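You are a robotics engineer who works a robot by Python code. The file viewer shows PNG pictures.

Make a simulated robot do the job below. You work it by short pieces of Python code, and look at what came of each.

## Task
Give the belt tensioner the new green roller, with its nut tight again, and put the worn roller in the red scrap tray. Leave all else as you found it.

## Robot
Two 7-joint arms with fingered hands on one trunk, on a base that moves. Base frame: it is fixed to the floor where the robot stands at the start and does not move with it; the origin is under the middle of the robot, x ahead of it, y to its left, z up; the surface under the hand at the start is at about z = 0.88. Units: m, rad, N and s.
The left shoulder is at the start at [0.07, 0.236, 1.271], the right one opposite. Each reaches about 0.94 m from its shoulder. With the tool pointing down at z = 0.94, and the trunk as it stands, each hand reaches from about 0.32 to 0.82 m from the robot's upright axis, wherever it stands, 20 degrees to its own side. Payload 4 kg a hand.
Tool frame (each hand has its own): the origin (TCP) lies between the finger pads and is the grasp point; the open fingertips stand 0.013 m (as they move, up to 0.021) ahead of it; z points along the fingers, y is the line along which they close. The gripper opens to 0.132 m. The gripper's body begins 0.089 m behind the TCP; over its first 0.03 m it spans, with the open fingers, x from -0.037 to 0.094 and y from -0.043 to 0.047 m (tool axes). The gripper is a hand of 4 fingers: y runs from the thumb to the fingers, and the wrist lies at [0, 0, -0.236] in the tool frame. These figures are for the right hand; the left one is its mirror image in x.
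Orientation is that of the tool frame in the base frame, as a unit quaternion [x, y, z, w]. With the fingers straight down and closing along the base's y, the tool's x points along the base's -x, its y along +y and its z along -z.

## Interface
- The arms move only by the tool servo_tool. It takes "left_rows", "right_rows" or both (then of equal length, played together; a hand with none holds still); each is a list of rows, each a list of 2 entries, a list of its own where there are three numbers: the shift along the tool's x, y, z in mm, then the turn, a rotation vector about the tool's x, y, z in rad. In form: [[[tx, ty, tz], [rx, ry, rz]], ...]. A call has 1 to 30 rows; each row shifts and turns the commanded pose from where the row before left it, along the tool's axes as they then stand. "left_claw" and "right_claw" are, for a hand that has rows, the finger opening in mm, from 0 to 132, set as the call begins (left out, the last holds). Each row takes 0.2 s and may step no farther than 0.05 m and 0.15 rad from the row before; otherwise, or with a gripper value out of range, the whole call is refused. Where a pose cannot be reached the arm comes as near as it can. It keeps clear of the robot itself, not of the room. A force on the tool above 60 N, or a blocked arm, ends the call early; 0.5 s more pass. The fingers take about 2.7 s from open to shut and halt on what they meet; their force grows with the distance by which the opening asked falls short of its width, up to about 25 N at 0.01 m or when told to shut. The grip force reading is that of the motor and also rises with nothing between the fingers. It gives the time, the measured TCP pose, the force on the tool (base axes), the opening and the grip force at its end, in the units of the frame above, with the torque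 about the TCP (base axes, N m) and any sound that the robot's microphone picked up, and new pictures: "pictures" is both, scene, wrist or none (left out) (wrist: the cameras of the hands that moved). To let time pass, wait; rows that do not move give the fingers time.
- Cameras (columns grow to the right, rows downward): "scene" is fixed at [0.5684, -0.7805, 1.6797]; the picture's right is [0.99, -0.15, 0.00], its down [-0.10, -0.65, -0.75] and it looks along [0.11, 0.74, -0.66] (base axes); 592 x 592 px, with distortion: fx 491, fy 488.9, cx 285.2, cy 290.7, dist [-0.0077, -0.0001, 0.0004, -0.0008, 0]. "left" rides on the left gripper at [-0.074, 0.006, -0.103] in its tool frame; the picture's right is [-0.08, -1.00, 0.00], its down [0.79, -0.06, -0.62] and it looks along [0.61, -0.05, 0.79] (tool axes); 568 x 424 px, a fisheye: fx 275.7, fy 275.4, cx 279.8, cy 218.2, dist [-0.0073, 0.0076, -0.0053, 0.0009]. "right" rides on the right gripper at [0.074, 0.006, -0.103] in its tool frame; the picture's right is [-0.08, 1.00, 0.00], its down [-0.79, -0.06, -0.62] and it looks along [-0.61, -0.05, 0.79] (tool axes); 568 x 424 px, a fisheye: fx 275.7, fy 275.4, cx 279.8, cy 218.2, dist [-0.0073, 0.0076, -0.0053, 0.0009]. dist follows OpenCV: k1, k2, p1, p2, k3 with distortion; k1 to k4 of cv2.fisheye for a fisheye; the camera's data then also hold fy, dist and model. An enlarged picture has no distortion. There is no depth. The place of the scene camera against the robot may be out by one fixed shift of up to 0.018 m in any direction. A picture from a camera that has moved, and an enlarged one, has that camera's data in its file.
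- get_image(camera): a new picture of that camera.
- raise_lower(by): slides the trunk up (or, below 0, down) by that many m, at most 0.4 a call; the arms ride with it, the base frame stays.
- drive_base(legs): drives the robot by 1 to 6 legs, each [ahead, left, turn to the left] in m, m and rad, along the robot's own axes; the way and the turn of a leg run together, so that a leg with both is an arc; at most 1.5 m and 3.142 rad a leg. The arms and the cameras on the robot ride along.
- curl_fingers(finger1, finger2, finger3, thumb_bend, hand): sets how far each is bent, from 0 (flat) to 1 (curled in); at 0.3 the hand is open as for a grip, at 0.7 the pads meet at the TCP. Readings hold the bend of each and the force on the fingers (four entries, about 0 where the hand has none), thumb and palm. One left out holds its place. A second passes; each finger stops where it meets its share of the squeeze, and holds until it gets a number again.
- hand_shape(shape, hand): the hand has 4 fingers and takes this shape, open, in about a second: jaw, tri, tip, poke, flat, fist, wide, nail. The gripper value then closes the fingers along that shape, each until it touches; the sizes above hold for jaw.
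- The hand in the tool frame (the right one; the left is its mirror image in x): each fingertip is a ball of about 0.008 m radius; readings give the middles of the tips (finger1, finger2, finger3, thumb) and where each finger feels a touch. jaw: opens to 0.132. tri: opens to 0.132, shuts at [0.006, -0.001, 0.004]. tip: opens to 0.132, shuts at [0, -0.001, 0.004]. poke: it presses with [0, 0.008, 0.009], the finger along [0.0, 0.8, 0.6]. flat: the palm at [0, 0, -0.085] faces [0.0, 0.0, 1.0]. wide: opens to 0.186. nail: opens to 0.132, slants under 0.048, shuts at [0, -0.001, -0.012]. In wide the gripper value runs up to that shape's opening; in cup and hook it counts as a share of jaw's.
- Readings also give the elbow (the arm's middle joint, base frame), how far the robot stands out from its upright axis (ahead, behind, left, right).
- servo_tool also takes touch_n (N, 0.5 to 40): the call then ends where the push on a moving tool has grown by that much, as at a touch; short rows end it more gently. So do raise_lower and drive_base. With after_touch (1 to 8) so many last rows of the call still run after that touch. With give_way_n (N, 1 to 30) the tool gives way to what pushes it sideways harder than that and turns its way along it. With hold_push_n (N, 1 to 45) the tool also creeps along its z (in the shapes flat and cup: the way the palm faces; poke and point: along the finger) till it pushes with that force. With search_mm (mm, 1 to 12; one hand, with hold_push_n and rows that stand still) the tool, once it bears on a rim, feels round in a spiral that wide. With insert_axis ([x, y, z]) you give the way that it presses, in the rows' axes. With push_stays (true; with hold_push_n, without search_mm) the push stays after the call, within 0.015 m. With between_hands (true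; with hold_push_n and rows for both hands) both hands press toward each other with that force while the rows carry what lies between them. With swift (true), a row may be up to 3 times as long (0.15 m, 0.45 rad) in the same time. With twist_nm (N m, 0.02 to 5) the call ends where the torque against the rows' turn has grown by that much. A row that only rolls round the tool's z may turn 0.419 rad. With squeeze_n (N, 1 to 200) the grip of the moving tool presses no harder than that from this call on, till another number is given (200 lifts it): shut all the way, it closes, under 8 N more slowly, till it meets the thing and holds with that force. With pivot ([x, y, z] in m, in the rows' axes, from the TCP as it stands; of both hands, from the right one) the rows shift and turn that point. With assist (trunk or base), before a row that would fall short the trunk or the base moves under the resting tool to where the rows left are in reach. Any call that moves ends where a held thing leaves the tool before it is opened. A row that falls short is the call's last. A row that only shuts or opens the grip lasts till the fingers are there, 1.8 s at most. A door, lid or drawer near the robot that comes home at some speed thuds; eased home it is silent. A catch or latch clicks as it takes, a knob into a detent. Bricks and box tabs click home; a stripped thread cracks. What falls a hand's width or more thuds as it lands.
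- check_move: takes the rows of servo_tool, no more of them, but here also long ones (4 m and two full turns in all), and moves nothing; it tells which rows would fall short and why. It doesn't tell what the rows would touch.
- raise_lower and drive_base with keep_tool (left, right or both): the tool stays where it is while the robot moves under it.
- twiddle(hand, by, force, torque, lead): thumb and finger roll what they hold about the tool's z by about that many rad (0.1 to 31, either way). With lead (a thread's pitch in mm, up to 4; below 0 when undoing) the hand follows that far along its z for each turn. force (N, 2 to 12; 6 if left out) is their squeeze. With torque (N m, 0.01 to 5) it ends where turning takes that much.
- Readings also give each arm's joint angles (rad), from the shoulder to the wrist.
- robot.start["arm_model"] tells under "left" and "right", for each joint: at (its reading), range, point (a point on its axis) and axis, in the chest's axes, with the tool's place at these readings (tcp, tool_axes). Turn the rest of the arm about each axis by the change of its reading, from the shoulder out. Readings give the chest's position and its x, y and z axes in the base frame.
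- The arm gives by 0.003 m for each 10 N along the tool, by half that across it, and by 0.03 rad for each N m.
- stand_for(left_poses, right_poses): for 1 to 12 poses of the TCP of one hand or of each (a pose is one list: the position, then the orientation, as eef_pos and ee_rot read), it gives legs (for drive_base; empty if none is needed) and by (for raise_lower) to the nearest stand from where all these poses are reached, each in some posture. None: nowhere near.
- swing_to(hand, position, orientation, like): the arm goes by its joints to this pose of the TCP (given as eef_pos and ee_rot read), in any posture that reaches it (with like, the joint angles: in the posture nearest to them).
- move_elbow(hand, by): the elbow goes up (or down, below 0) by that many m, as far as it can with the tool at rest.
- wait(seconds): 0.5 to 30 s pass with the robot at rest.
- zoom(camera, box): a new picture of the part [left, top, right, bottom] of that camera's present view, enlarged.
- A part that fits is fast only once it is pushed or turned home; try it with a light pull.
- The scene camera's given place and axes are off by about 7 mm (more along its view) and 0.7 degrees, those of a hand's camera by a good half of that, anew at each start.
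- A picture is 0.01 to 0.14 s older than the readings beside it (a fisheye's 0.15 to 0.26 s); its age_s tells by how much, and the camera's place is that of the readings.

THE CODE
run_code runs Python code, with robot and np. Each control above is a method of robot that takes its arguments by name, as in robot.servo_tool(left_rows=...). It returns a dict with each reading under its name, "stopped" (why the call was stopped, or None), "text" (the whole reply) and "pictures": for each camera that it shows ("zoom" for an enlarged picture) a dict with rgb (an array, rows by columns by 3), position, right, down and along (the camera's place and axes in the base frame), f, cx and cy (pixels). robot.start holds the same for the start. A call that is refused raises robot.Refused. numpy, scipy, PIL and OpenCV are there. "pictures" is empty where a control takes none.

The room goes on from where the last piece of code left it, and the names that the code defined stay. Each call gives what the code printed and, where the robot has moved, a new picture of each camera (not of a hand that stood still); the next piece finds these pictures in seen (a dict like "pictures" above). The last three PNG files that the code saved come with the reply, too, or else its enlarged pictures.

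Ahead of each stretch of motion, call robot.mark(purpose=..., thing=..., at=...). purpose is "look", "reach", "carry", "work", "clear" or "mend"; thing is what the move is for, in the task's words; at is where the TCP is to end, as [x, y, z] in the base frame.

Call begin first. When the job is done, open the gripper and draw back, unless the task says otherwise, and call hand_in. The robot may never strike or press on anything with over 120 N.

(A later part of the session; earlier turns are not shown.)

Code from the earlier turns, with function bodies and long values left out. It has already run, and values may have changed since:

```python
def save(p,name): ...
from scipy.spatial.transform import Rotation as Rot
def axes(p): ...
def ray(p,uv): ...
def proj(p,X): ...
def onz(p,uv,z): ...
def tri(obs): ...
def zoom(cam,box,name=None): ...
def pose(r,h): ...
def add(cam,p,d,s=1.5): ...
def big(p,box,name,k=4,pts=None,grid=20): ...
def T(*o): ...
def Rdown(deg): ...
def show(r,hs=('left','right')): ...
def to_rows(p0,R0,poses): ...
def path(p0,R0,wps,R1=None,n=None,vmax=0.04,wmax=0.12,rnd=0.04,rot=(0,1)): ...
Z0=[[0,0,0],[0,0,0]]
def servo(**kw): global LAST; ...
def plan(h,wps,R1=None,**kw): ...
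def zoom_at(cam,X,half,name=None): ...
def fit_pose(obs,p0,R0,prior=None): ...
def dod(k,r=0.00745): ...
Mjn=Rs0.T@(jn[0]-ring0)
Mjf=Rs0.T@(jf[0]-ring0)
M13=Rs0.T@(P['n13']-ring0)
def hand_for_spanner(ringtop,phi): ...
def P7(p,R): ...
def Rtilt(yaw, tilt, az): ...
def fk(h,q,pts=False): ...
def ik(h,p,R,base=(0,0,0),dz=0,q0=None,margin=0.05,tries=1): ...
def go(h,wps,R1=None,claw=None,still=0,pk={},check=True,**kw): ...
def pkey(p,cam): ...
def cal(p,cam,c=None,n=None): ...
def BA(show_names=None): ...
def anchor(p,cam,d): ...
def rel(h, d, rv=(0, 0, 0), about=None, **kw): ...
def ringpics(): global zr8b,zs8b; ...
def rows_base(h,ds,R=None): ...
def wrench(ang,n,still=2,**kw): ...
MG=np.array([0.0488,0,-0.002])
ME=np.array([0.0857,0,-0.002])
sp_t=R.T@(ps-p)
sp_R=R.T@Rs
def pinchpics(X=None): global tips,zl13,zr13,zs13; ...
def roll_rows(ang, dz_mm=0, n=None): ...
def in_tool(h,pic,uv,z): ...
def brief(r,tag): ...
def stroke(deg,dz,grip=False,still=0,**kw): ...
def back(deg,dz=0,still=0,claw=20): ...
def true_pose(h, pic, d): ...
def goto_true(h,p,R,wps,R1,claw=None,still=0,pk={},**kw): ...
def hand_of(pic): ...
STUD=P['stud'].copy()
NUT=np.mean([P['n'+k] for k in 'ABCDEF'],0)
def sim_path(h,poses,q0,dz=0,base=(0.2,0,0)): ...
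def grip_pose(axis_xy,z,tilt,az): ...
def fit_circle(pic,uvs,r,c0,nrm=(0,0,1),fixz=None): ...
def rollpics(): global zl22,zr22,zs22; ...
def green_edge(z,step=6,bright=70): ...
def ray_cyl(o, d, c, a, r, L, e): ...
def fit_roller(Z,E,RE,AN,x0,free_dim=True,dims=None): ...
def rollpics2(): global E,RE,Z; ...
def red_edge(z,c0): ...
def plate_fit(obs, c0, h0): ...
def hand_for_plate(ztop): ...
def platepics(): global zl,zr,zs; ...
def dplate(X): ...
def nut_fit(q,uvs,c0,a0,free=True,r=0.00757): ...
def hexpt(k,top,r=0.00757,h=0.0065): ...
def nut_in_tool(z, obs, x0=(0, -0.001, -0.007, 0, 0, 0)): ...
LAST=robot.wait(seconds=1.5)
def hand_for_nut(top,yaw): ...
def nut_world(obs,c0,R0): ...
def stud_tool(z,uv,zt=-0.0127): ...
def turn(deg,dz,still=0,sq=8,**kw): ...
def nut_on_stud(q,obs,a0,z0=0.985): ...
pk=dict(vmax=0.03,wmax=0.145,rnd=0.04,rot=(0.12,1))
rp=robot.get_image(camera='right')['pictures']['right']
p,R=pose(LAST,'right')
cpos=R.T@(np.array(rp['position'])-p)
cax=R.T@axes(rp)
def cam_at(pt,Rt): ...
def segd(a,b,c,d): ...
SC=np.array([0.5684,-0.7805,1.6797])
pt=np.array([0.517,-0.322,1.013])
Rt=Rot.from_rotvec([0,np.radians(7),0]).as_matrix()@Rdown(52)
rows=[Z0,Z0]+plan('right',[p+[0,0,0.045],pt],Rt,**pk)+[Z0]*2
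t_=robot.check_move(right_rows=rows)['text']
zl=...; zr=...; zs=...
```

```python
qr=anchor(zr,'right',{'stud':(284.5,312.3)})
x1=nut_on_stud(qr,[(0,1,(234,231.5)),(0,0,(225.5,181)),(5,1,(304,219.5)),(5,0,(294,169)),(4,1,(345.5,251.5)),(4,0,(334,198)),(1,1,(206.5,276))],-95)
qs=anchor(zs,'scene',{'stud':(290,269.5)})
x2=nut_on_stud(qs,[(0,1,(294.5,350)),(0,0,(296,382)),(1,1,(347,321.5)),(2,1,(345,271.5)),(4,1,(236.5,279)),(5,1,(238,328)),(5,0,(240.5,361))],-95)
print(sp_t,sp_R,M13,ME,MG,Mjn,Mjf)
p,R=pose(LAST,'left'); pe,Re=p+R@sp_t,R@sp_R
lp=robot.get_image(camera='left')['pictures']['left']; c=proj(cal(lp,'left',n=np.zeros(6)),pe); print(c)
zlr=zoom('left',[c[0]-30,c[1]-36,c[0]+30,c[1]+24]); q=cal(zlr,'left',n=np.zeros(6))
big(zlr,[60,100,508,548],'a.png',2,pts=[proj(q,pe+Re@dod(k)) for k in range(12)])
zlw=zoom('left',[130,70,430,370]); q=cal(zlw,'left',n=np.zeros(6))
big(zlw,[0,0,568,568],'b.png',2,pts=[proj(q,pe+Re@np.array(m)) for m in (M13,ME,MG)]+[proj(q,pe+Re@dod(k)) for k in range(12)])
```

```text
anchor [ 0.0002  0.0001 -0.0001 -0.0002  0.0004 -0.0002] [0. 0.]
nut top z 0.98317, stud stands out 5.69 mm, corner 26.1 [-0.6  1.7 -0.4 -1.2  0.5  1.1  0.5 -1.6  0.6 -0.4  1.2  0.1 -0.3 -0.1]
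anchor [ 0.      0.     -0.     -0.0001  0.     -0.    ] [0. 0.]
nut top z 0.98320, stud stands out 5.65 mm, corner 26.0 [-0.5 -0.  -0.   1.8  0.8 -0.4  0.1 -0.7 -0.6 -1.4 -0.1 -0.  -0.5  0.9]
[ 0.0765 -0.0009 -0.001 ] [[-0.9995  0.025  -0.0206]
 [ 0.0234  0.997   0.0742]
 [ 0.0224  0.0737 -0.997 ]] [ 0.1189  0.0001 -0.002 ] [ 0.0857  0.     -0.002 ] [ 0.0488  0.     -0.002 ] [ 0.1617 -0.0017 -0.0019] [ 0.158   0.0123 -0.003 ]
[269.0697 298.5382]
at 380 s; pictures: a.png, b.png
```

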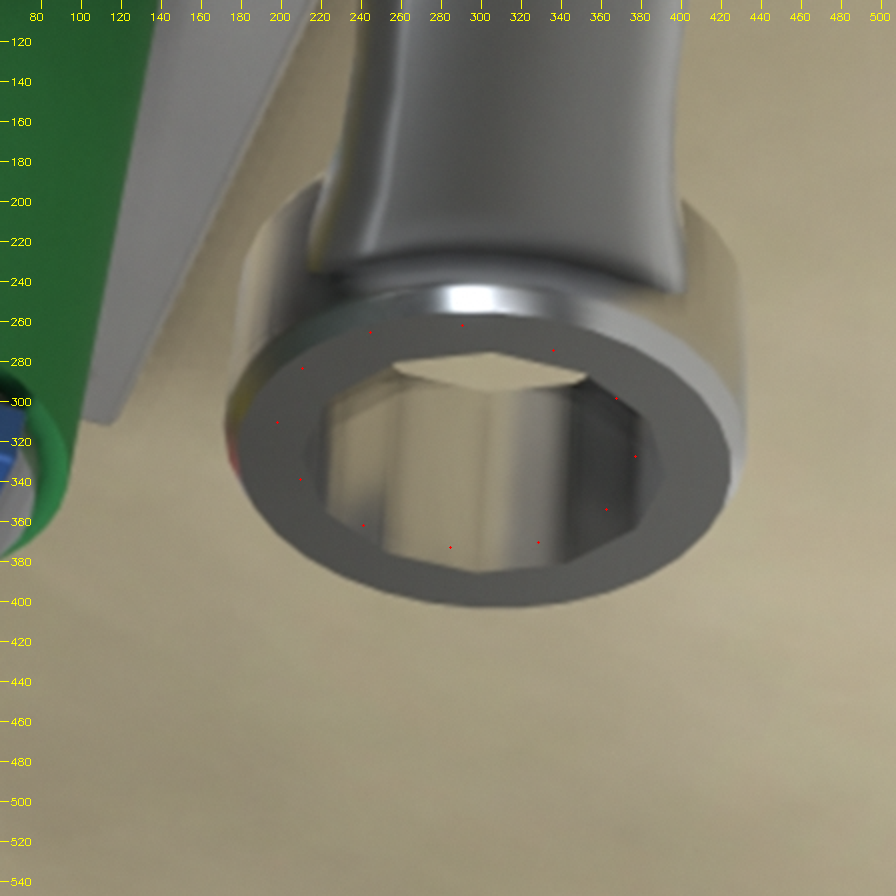

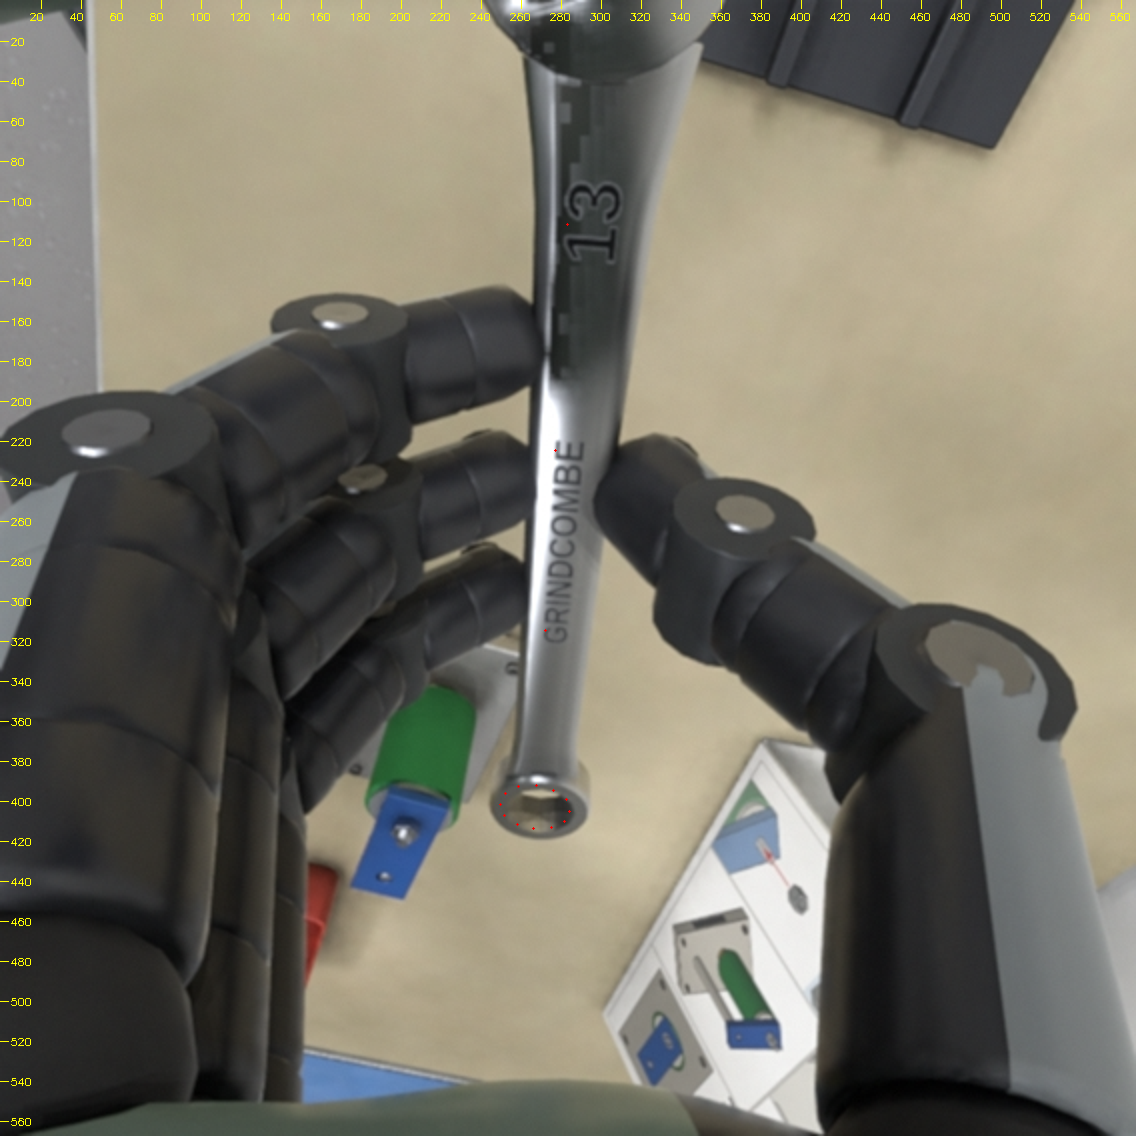

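```python
q1=cal(zlr,'left',n=np.zeros(6)); q2=cal(zlw,'left',n=np.zeros(6))
V=[(304.5,275.5),(256.5,280.5),(352,286.5),(224,301),(380,308.5),(211.5,327),(391,337),(222,355),(377,364),(253,375.5),(341,381.5),(298,385)]
U=np.array([proj(q1,pe+Re@dod(k)) for k in range(12)])+[14,13]
obs=[(q1,dod(int(np.argmin(np.linalg.norm(U-uv,axis=1)))),uv,1.5) for uv in V]
print([int(np.argmin(np.linalg.norm(U-uv,axis=1))) for uv in V])
obs+=[(q2,M13,(296,110),1.0),(q2,ME,(285,225),1.0),(q2,MG,(278,316),1.0)]
pn,Rn,f=fit_pose(obs,pe,Re,prior=np.array([0.003]*3+[0.15]*3)); print(np.round(f,1))
print('in tool',R.T@(pn-p),'was',sp_t); print(R.T@Rn); print('change deg',np.degrees(Rot.from_matrix(Re.T@Rn).as_rotvec()))
print(LAST['left_fingertips'],LAST['left_touch'],LAST['left_finger forces'],LAST['left_grip_width'])
```

```text
[0, 1, 11, 2, 10, 3, 9, 4, 8, 5, 7, 6]
[ 1.  -0.3  1.5 -0.2 -0.1 -0.6 -0.3 -1.1  2.1 -0.  -1.1 -0.   0.4  0.1 -0.9  0.1 -0.6 -0.1 -0.5  0.8  0.1  0.1 -1.3  0.8 -0.7  0.2  0.3  0.6 -0.8  0.7  0.2
  0.5  0.6 -0.1  0.4 -0.1]
in tool [ 0.0754 -0.002  -0.003 ] was [ 0.0765 -0.0009 -0.001 ]
[[-0.9998  0.0068 -0.0199]
 [ 0.0065  0.9999  0.0155]
 [ 0.02    0.0153 -0.9997]]
change deg [ 3.3691 -0.094  -0.9702]
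[[-0.0227, 0.0124, 0.004], [-0.0009, 0.0108, 0.0048], [0.0233, 0.0113, 0.0056], [-0.0003, -0.0141, 0.0038]] [[-0.023, 0.0057, 0.0045], [0.0006, 0.0057, 0.0041], [0.0229, 0.0052, 0.0044], [-0.0008, -0.0082, 0.0035]] [6.2, 9.9, 6.1, 0.0, 22.4, 0.1] 0.0089
at 380 s; pictures: none, as the robot has not moved
```

```python
sp_t=R.T@(pn-p); sp_R=R.T@Rn
pt,Rt=hand_for_spanner(np.r_[STUD[:2],1.003],116.0); print(pt)
robot.mark(purpose='carry',thing='spanner',at=[float(pt[0]),float(pt[1]),0.985])
r=go('left',[pt+[-0.002,0.012,0.03],pt],Rt,still=4,pk=dict(vmax=0.035,rnd=0.05))
def ringpics():
    global zr,zs,zl,pe,Re
    p,R=pose(LAST,'left'); pe,Re=p+R@sp_t,R@sp_R; print('expected',pe,Rot.from_matrix(Re).as_euler('ZYX',degrees=True))
    X=np.r_[STUD[:2],0.990]
    zr=zoom_at('right',X,32); zs=zoom_at('scene',X,17); zl=zoom_at('left',X,34)
    for z,c,n,bx in ((zr,'right','a.png',[100,90,470,480]),(zs,'scene','b.png',[140,110,450,470]),(zl,'left','c.png',[100,90,470,480])):
        q=cal(z,c); big(z,bx,n,3,pts=[proj(q,pe+Re@dod(k)) for k in range(12)]+[proj(q,STUD)])
ringpics()
```

```text
[ 0.5599 -0.1444  1.0015]
t 382.9 stopped: None
left [ 0.5611 -0.1445  1.0007] yaw 115.73 z [-0.022   0.0138 -0.9997] F [0.3, -0.3, -1.3] T [0.03, 0.01, -0.03] w 0.0087 gf 25.0 ff [6.2, 9.7, 6.2, 0.1, 22.1, 0.0]
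   tips [[-0.0227, 0.0124, 0.004], [-0.0009, 0.0108, 0.0048], [0.0233, 0.0113, 0.0056], [-0.0003, -0.0141, 0.0038]] q [2.028, -0.227, -1.841, 1.742, -1.124, 0.398, 0.871]
   | left_mean force: [-0.02, -0.15, -0.77]
   | left_touch: [[-0.0226, 0.0061, 0.004], [0.0002, 0.0067, 0.0049], [0.024, 0.0046, 0.0045], [-0.0002, -0.007, 0.0047]]
   | right_mean force: [0.23, -0.18, 0.07]
   | left joints allow a turn about the tool's z of: [1.745, -2.269]
expected [ 0.5956 -0.2116  1.002 ] [116.1154  -0.118   -0.0949]
at 383 s; pictures: scene, left, a.png, b.png, c.png
```

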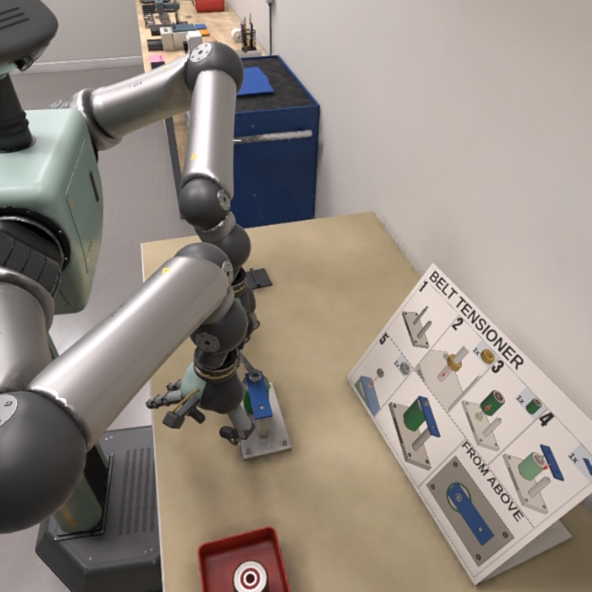

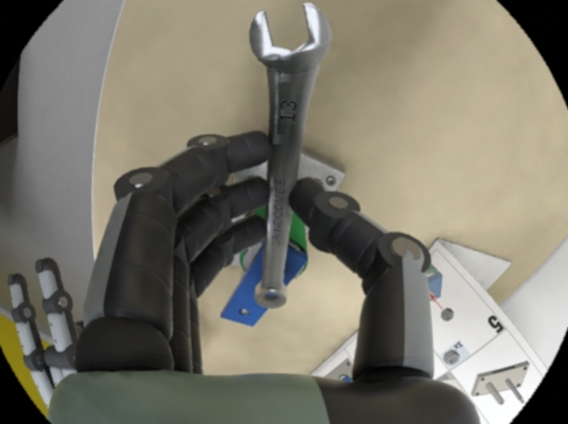

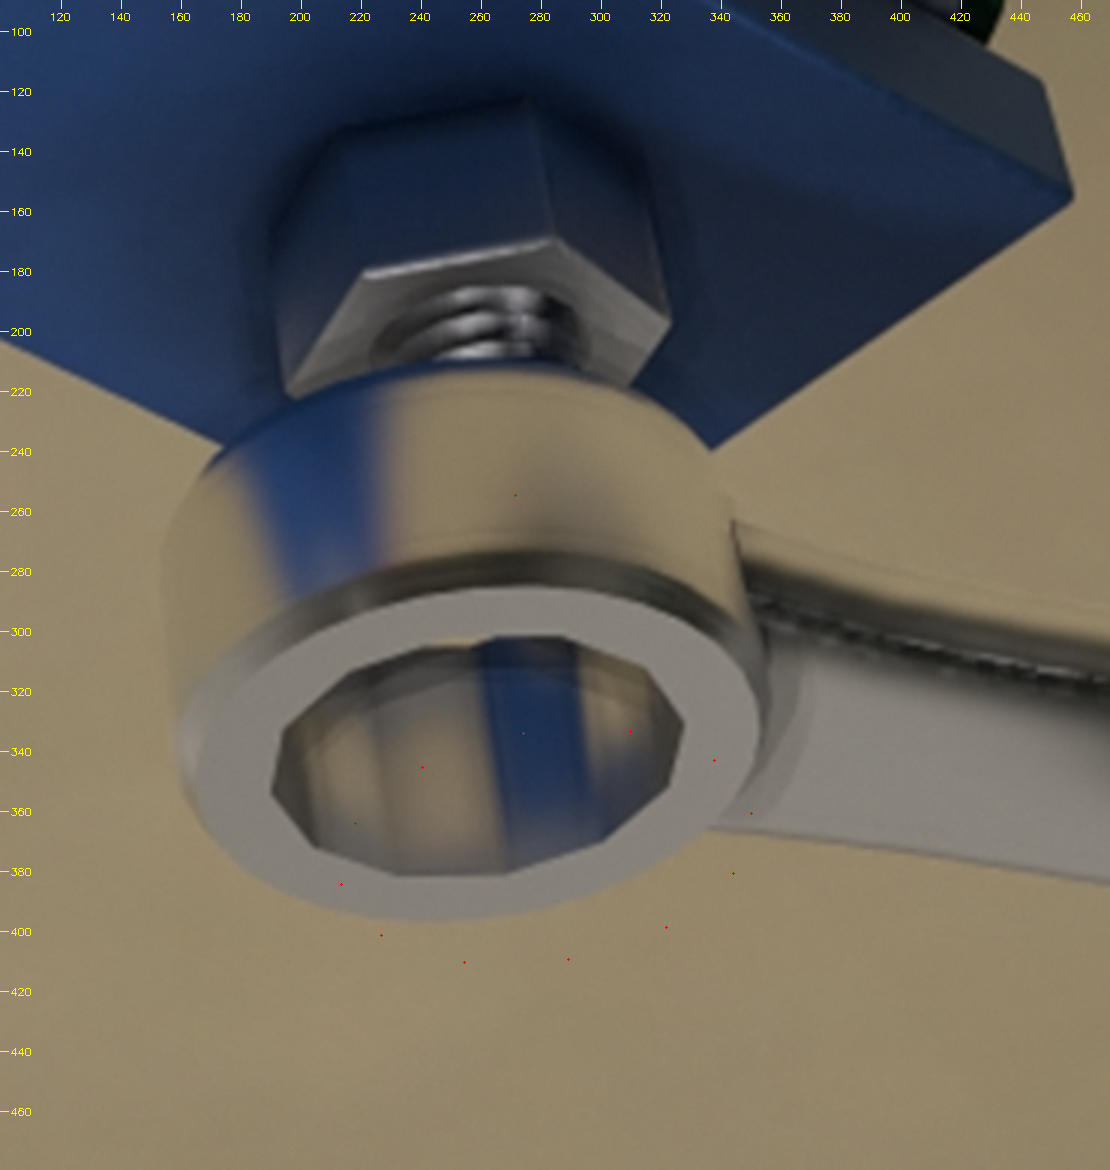

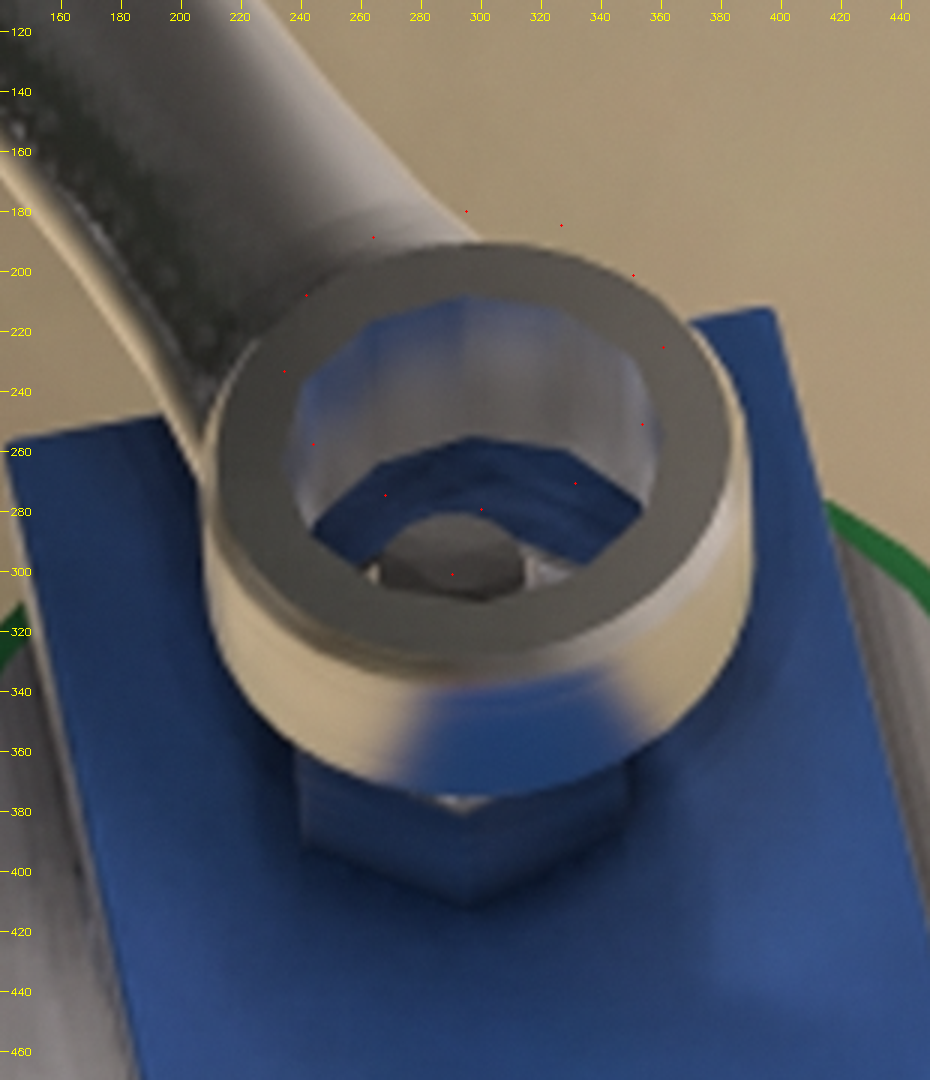

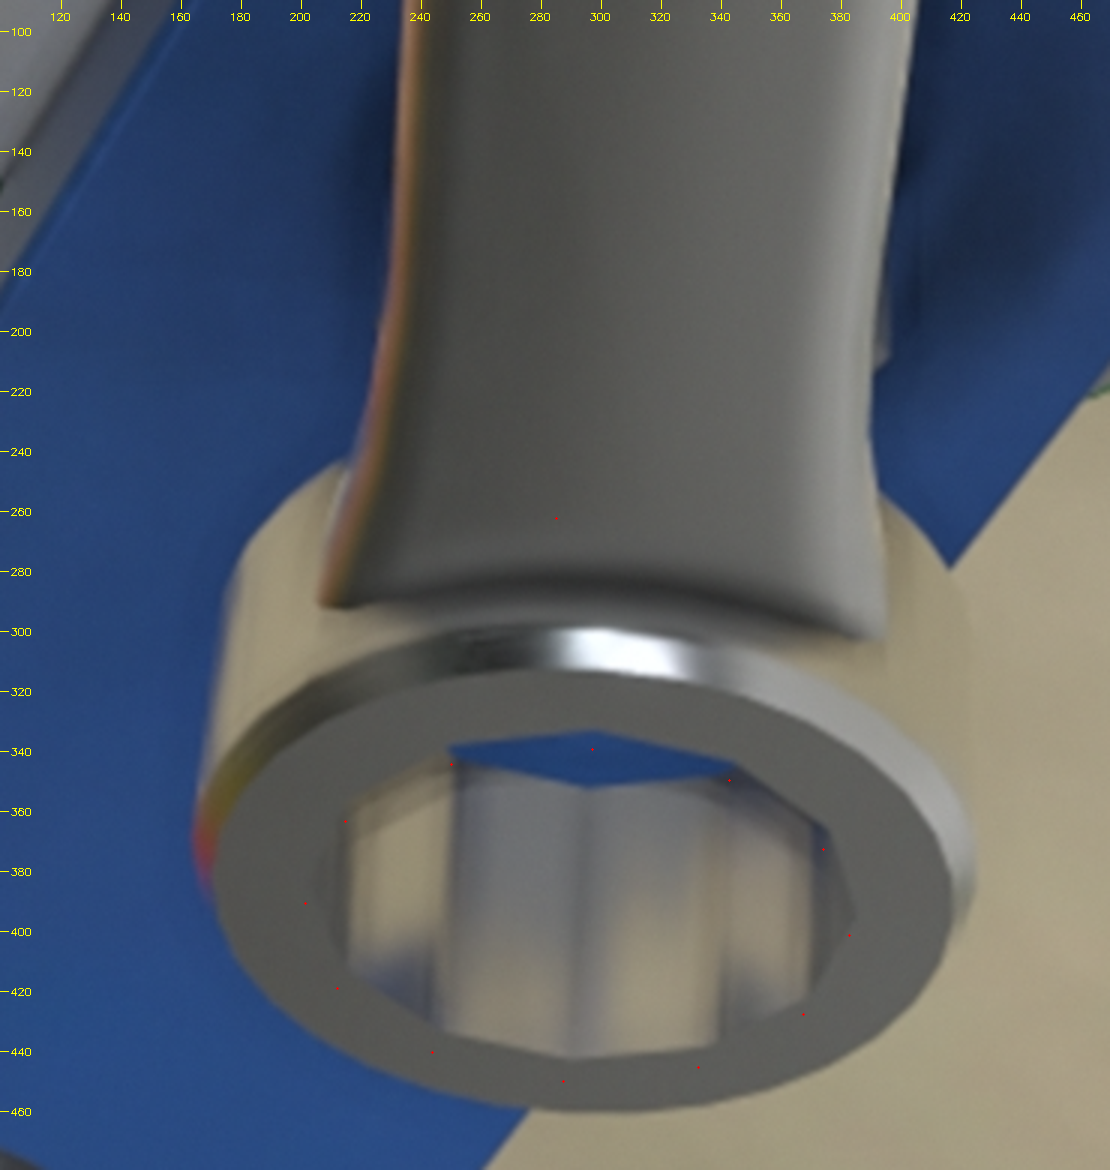

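```python
NA=26.05
def ncorner(deg,top=1): return tuple(np.r_[STUD[:2],0.98318]+np.array([0.00757*np.cos(np.radians(deg)),0.00757*np.sin(np.radians(deg)),0 if top else -0.0065]))
qr=anchor(zr,'right',{ncorner(NA-120):(221,180),ncorner(NA-180):(284,168),ncorner(NA+120):(323,196.5),ncorner(NA-60):(194.5,220)})
qs=anchor(zs,'scene',{'stud':(290,300.5),ncorner(NA-120):(294.5,381)})
def ring_fit(sets,pe,Re,extra=[]):
    obs=[]
    for q,V,sg in sets:
        V=np.array(V,float); U=np.array([proj(q,pe+Re@dod(k)) for k in range(12)]); U=U+(V.mean(0)-U.mean(0))
        obs+=[(q,dod(int(np.argmin(np.linalg.norm(U-uv,axis=1)))),uv,sg) for uv in V]
    pn,Rn,f=fit_pose(obs+extra,pe,Re,prior=np.array([0.01]*3+[0.1]*3)); print(np.round(f,1))
    print('ring top - stud (mm)',((pn-STUD)*1e3).round(2),'z',pn[2].round(4),'heading,pitch,roll',Rot.from_matrix(Rn).as_euler('ZYX',degrees=True).round(2)); return pn,Rn
Vr=[(190.5,353),(194,333),(217,314),(252,303),(287,301.5),(315,311.5),(327.5,330.5),(322.5,351),(300.5,369.5),(267.5,381),(232,382),(204,372)]
Vs=[(295,208),(327,213),(351,230),(361,254),(354,280),(332,300),(301,310),(269,305),(244,288),(235,262),(241,237),(263,217)]
pn,Rn=ring_fit([(qr,Vr,1),(qs,Vs,1)],pe,Re)
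p,R=pose(LAST,'left'); print('in tool',R.T@(pn-p),R.T@Rn)
for k,uv in ((11,(298,255)),(10,(329,260)),(0,(266,264))):
    o,d=ray(qs,uv); X=pn+Rn@dod(k); t_=(X-o)[:2]@d[:2]/(d[:2]@d[:2]); print(k,(o+d*t_-X)*1e3)
```

```text
anchor [ 0.0003  0.     -0.0003 -0.0001  0.0007  0.    ] [-1.4  0.   1.2  0.4  0.5  0.1 -0.1 -0.5]
anchor [-0.      0.     -0.     -0.0001  0.      0.0001] [ 0.2 -0.  -0.2  0. ]
[ 0.7  1.   1.6 -0.2  0.3 -0.2 -1.3 -0.6 -0.5  0.4 -0.4  0.7 -0.1  0.  -0.6  0.6 -0.6  0.3 -0.  -0.3  0.9 -0.6  1.  -0.3  0.1  0.3 -0.1 -0.1 -0.  -0.4 -0.
  0.3  0.1  0.2 -0.   0.5 -0.4 -0.4 -0.6 -0.1  0.3 -0.2 -0.4  1.   0.9  0.2  1.   0.2 -0.  -0.3 -0.2  0.2 -0.1  0. ]
ring top - stud (mm) [ 1.   -2.86 11.21] z 1.0001 heading,pitch,roll [116.35  -0.88  -0.8 ]
in tool [ 0.0778 -0.0005 -0.0011] [[-0.9999  0.011  -0.0065]
 [ 0.0109  0.9996  0.0277]
 [ 0.0068  0.0276 -0.9996]]
11 [ 0.0397 -0.0025 -8.7373]
10 [-0.0309  0.0021 -8.8163]
0 [-0.0965  0.0054 -8.7484]
at 383 s; pictures: none, as the robot has not moved
```

```python
sp_t=R.T@(pn-p); sp_R=R.T@Rn
Rg=Rot.from_euler('z',NA+90,degrees=True).as_matrix(); rv=Rot.from_matrix(Rg@Rn.T).as_rotvec()*0.8
d=np.r_[STUD[:2]-pn[:2],0]; ps=[]
for w,dz in ((0.35,0.2),(0.75,0.8),(1,2),(1,4),(1,5.7),(1,6.7)):
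    Q=Rot.from_rotvec(rv*w).as_matrix(); ps.append((pn+Q@(p-pn)+d*w-[0,0,dz*1e-3],Q@R))
r=servo(left_rows=to_rows(p,R,ps)+[Z0]*4,touch_n=2.5); show(r,('left',))
def ringpics():
    global zr,zs,pe,Re
    p,R=pose(LAST,'left'); pe,Re=p+R@sp_t,R@sp_R; print('expected',pe,Rot.from_matrix(Re).as_euler('ZYX',degrees=True))
    X=np.r_[STUD[:2],0.990]
    zr=zoom_at('right',X,32); zs=zoom_at('scene',X,17)
    for z,c,n,bx in ((zr,'right','a.png',[130,90,470,400]),(zs,'scene','b.png',[140,170,450,450])):
        q=cal(z,c); big(z,bx,n,3,pts=[proj(q,np.r_[STUD[:2],pe[2]]+Re@dod(k)) for k in range(12)]+[proj(q,STUD)])
ringpics()
```

```text
t 385.1 stopped: None
left [ 0.5588 -0.1423  0.9932] yaw 115.16 z [-0.0271 -0.0017 -0.9996] F [-0.2, 0.0, -0.3] T [0.01, -0.02, 0.0] w 0.0087 gf 25.3 ff [6.4, 9.3, 6.5, 0.0, 22.1, 0.1]
   tips [[-0.0227, 0.0124, 0.004], [-0.0009, 0.0108, 0.0048], [0.0233, 0.0113, 0.0056], [-0.0003, -0.0141, 0.0038]] q [2.009, -0.209, -1.848, 1.763, -1.108, 0.372, 0.867]
   | left_mean force: [0.37, -0.18, -0.32]
   | left_touch: [[-0.0224, 0.0059, 0.0036], [-0.0007, 0.006, 0.0054], [0.023, 0.0051, 0.0045], [-0.0002, -0.0075, 0.0034]]
   | right_mean force: [0.16, 0.0, 0.21]
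   | left joints allow a turn about the tool's z of: [2.094, -2.269]
expected [ 0.5923 -0.2126  0.9935] [115.7879  -0.1963  -0.1391]
at 385 s; pictures: scene, left, a.png, b.png
```

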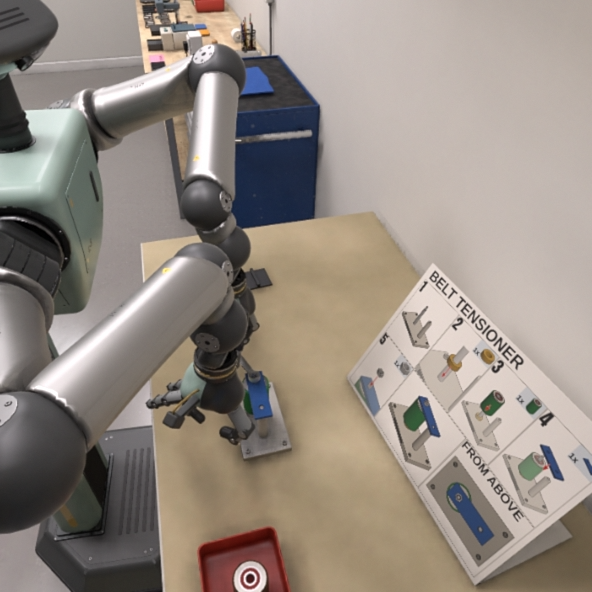

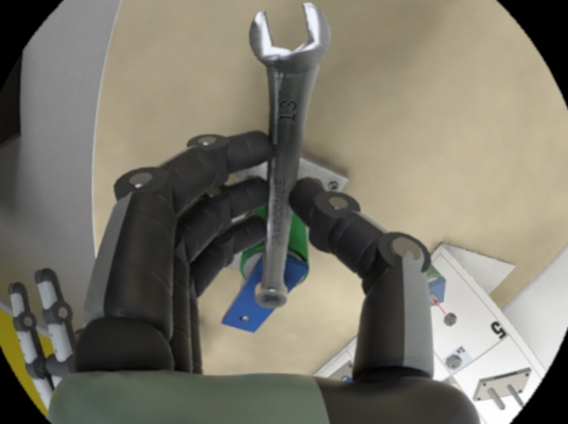

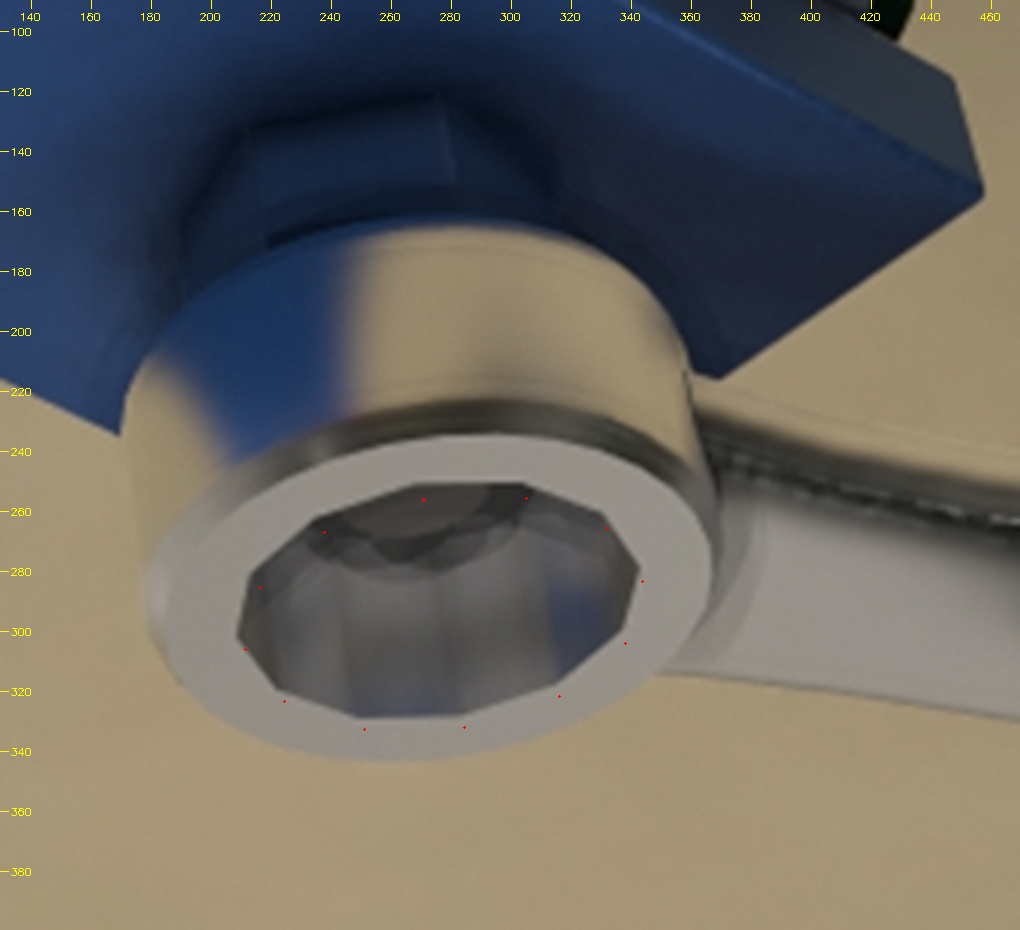

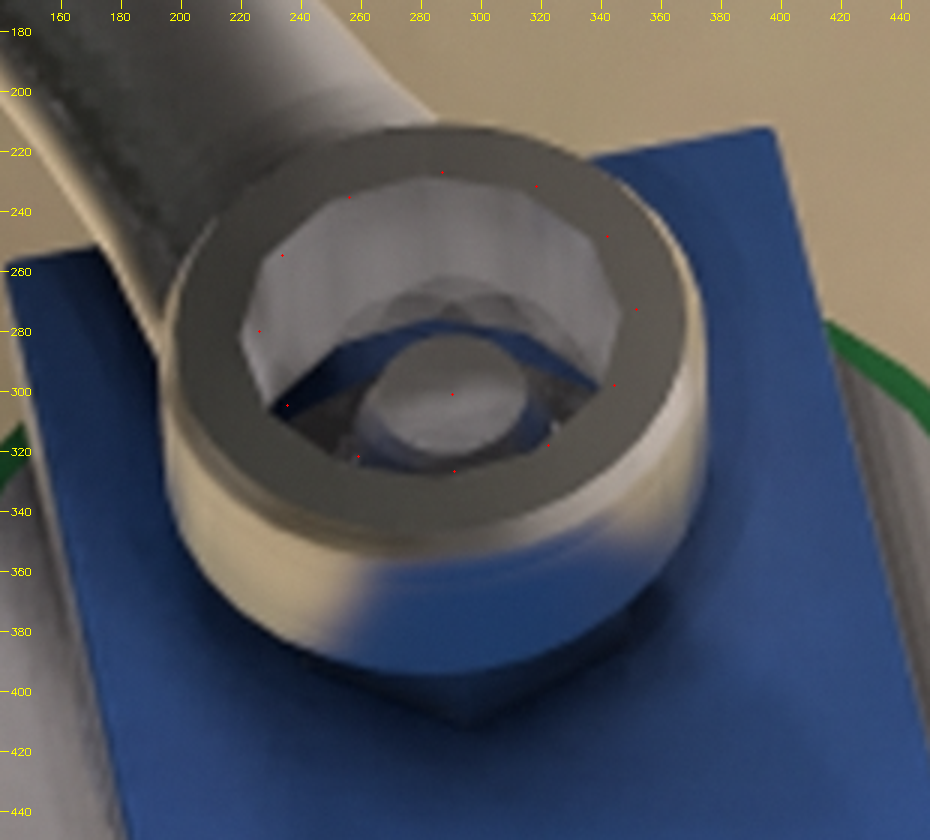

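```python
qr=dict(qr); qs=dict(qs)   # the same views, neither camera has moved
Vr=[(208.5,302),(212.5,282),(234,263.5),(268,251),(303,250.5),(330,260.5),(343,279),(337.5,299),(316,317),(284,327.5),(249,329),(222,319.5)]
Vs=[(281,228),(312.5,233),(336.5,250),(346.5,274),(339,299),(316.5,318.5),(285,328),(253,323),(229,306),(220,282),(227,256),(249,236.5)]
pn,Rn=ring_fit([(qr,Vr,1),(qs,Vs,1)],pe,Re)
print(proj(qr,ncorner(NA-180,0)),proj(cal(zr,'right'),STUD))
```

```text
[ 0.9  0.2  1.4 -0.5  1.3 -0.6 -0.   0.7 -0.2  0.5 -0.1  0.5 -0.9 -0.2 -1.   0.3 -1.1  0.2 -0.8  0.3  0.6 -0.3  0.6 -0.1 -0.6  0.3 -0.5 -0.2 -0.6 -0.6 -0.8
 -0.3 -0.2  0.2  0.2  0.6  0.5 -0.1  0.6  0.2  0.6  0.4  0.1 -0.1  0.4  0.5  0.5  0.4  0.1  0.   0.1  0.   0.   0.1]
ring top - stud (mm) [-0.75 -0.61  5.17] z 0.994 heading,pitch,roll [116.3   -0.23  -0.09]
[275.83   119.3676] [270.6767 256.2838]
at 385 s; pictures: none, as the robot has not moved
```

```python
ds=[(0.4,0.3,-0.1),(0.35,0.3,-0.4),(0,0,-0.7),(0,0,-0.8),(0,0,-0.8),(0,0,-1),(0,0,-1),(0,0,-1),(0,0,-0.8),(0,0,-0.6)]
r=servo(left_rows=rows_base('left',ds)+[Z0]*4,touch_n=3); show(r,('left',))
ringpics()
```

```text
t 388.1 stopped: None
left [ 0.5608 -0.1414  0.987 ] yaw 115.32 z [-0.0238 -0.0039 -0.9997] F [-0.2, -0.3, 0.5] T [-0.08, -0.02, 0.02] w 0.0086 gf 24.9 ff [6.4, 9.4, 6.5, 0.1, 22.4, 0.0]
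   tips [[-0.0227, 0.0124, 0.004], [-0.0009, 0.0108, 0.0048], [0.0233, 0.0113, 0.0056], [-0.0003, -0.0141, 0.0038]] q [1.997, -0.211, -1.859, 1.761, -1.103, 0.358, 0.866]
   | left_mean force: [-0.25, -0.12, 0.34]
   | left_touch: [[-0.0231, 0.0058, 0.0041], [-0.0002, 0.0052, 0.0045], [0.0228, 0.0052, 0.0043], [-0.0003, -0.0077, 0.004]]
   | right_mean force: [0.35, -0.04, -0.07]
   | left joints allow a turn about the tool's z of: [1.92, -2.269]
expected [ 0.5945 -0.2116  0.9876] [115.948   -0.0032  -0.2608]
at 388 s; pictures: scene, left, a.png, b.png
```

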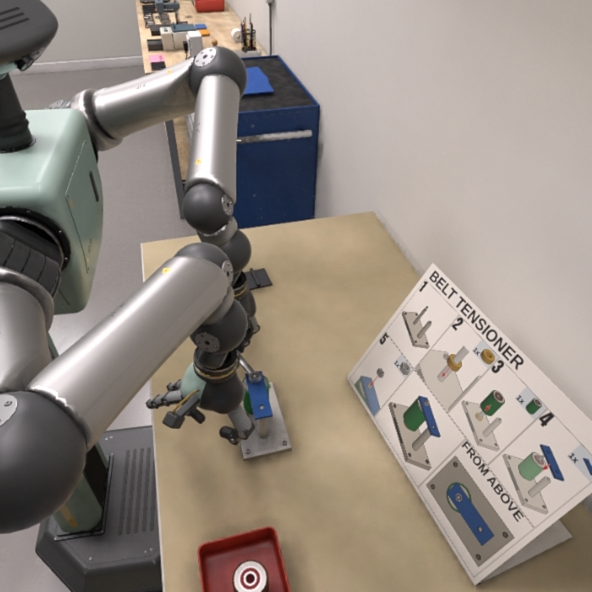

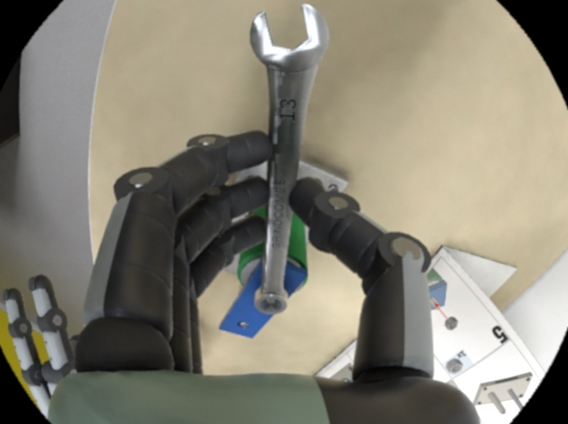

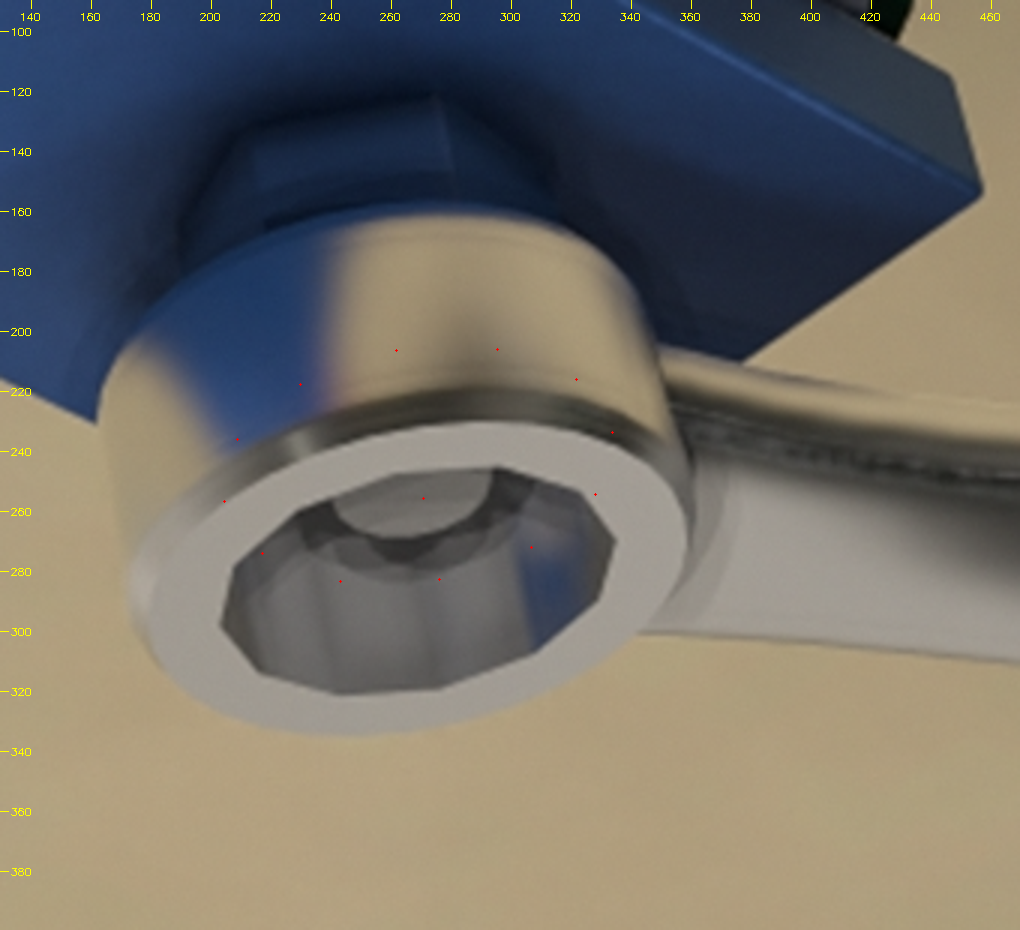

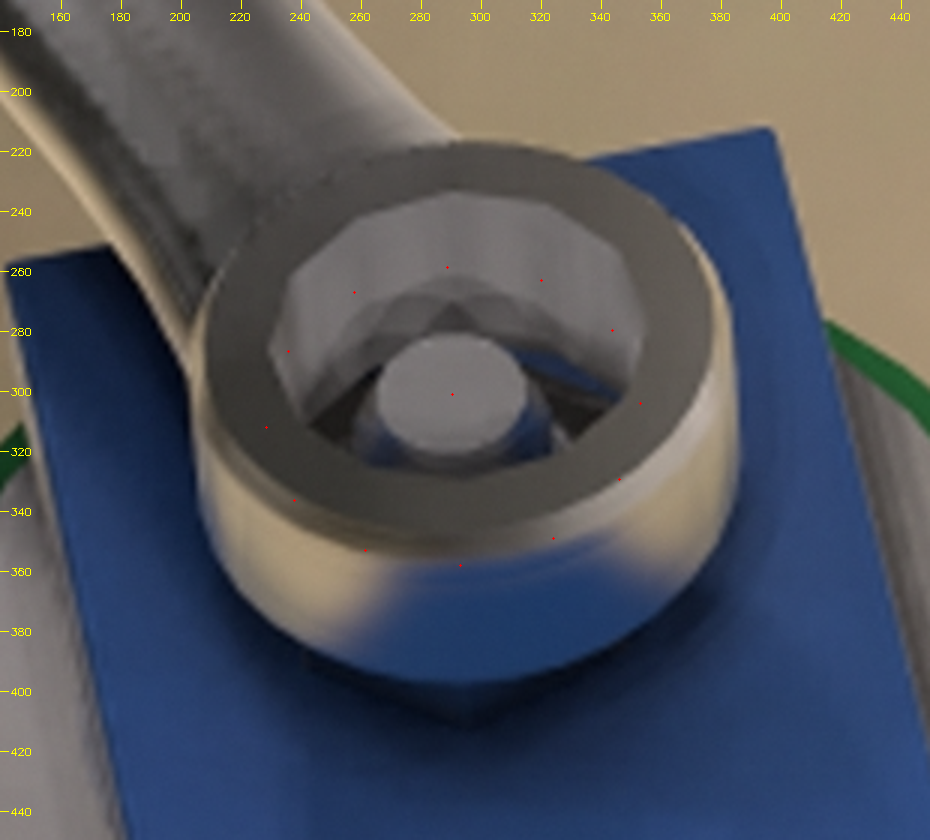

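```python
Vr=[(203,297.5),(207.5,279),(229,260),(261,247.5),(295,245),(323,253.5),(335,270),(329.5,289),(308,307),(276,319),(242,321.5),(215.5,314)]
Vs=[(291,233),(322,237.5),(345.5,254),(355,277),(348,301),(326,320),(294,329),(262.5,324.5),(239,308.5),(229.5,285.5),(236.5,261),(258.5,242)]
pn,Rn=ring_fit([(qr,Vr,1),(qs,Vs,1)],pe+[0,0,0.005],Re)
print('bottom centre - stud',((pn-Rn[:,2]*0.0088-STUD)*1e3).round(2),'bottom z near handle, far',(pn+Rn@[0.0075,0,-0.0088])[2],(pn+Rn@[-0.0075,0,-0.0088])[2])
p,R=pose(LAST,'left'); print('in tool',R.T@(pn-p),R.T@Rn)
```

```text
[ 0.7  0.5  0.8 -0.7  0.5 -0.2  0.8  0.3  1.   0.6 -0.4  0.4 -0.7  0.2 -1.   0.7 -0.9  0.5 -0.  -0.   0.9 -0.3  1.  -0.3 -0.9  0.8 -0.4  0.4 -0.2 -0.5  0.1
 -0.4  0.   0.1 -0.1  0.4  0.8  0.2  0.4  0.5  0.1  0.6  0.2  0.3  0.7  0.4  0.8  0.4  0.  -0.  -0.  -0.5 -0.1  0. ]
ring top - stud (mm) [ 0.39 -0.04  3.62] z 0.9925 heading,pitch,roll [116.18   2.77   0.63]
bottom centre - stud [ 0.49 -0.47 -5.17] bottom z near handle, far 0.9833272551985875 0.9840514195520287
in tool [ 0.0779 -0.0005 -0.006 ] [[-0.9984  0.0144 -0.0551]
 [ 0.0137  0.9998  0.0129]
 [ 0.0552  0.0121 -0.9984]]
at 388 s; pictures: none, as the robot has not moved
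```

```python
bc=pn-Rn[:,2]*0.0088; d=np.r_[STUD[:2]-bc[:2],0]; print(d)
rv=Rot.from_matrix(Rg@Rn.T).as_rotvec()*0.7; ps=[]
for w,wd,dz in ((0,0.5,0),(0,1,0),(0.2,1,0.3),(0.5,1,0.7),(0.8,1,1.2),(1,1,1.7)):
    Q=Rot.from_rotvec(rv*w).as_matrix(); ps.append((bc+Q@(p-bc)+d*wd-[0,0,dz*1e-3],Q@R))
r=servo(left_rows=to_rows(p,R,ps)+[Z0]*4,touch_n=3); show(r,('left',))
sp_t=R.T@(pn-p); sp_R=R.T@Rn
ringpics()
```

```text
[-0.0005  0.0005  0.    ]
t 390.5 stopped: None
left [ 0.5607 -0.1411  0.9871] yaw 115.15 z [-0.0289  0.0254 -0.9993] F [-0.5, 0.2, -0.2] T [-0.07, -0.04, -0.03] w 0.0086 gf 24.8 ff [6.2, 9.5, 6.0, 0.1, 22.4, 0.0]
   tips [[-0.0227, 0.0124, 0.004], [-0.0009, 0.0108, 0.0048], [0.0233, 0.0113, 0.0056], [-0.0003, -0.0141, 0.0038]] q [2.004, -0.237, -1.864, 1.733, -1.121, 0.387, 0.857]
   | left_mean force: [-0.05, 0.01, 0.28]
   | left_touch: [[-0.0232, 0.0052, 0.0038], [0.0002, 0.0051, 0.0046], [0.0235, 0.0051, 0.0031], [0.0004, -0.0077, 0.0042]]
   | right_mean force: [-0.18, -0.13, 0.21]
   | left joints allow a turn about the tool's z of: [1.745, -2.269]
expected [ 0.5944 -0.2115  0.9903] [115.9834   1.1326   0.1551]
at 391 s; pictures: scene, a.png, b.png
```

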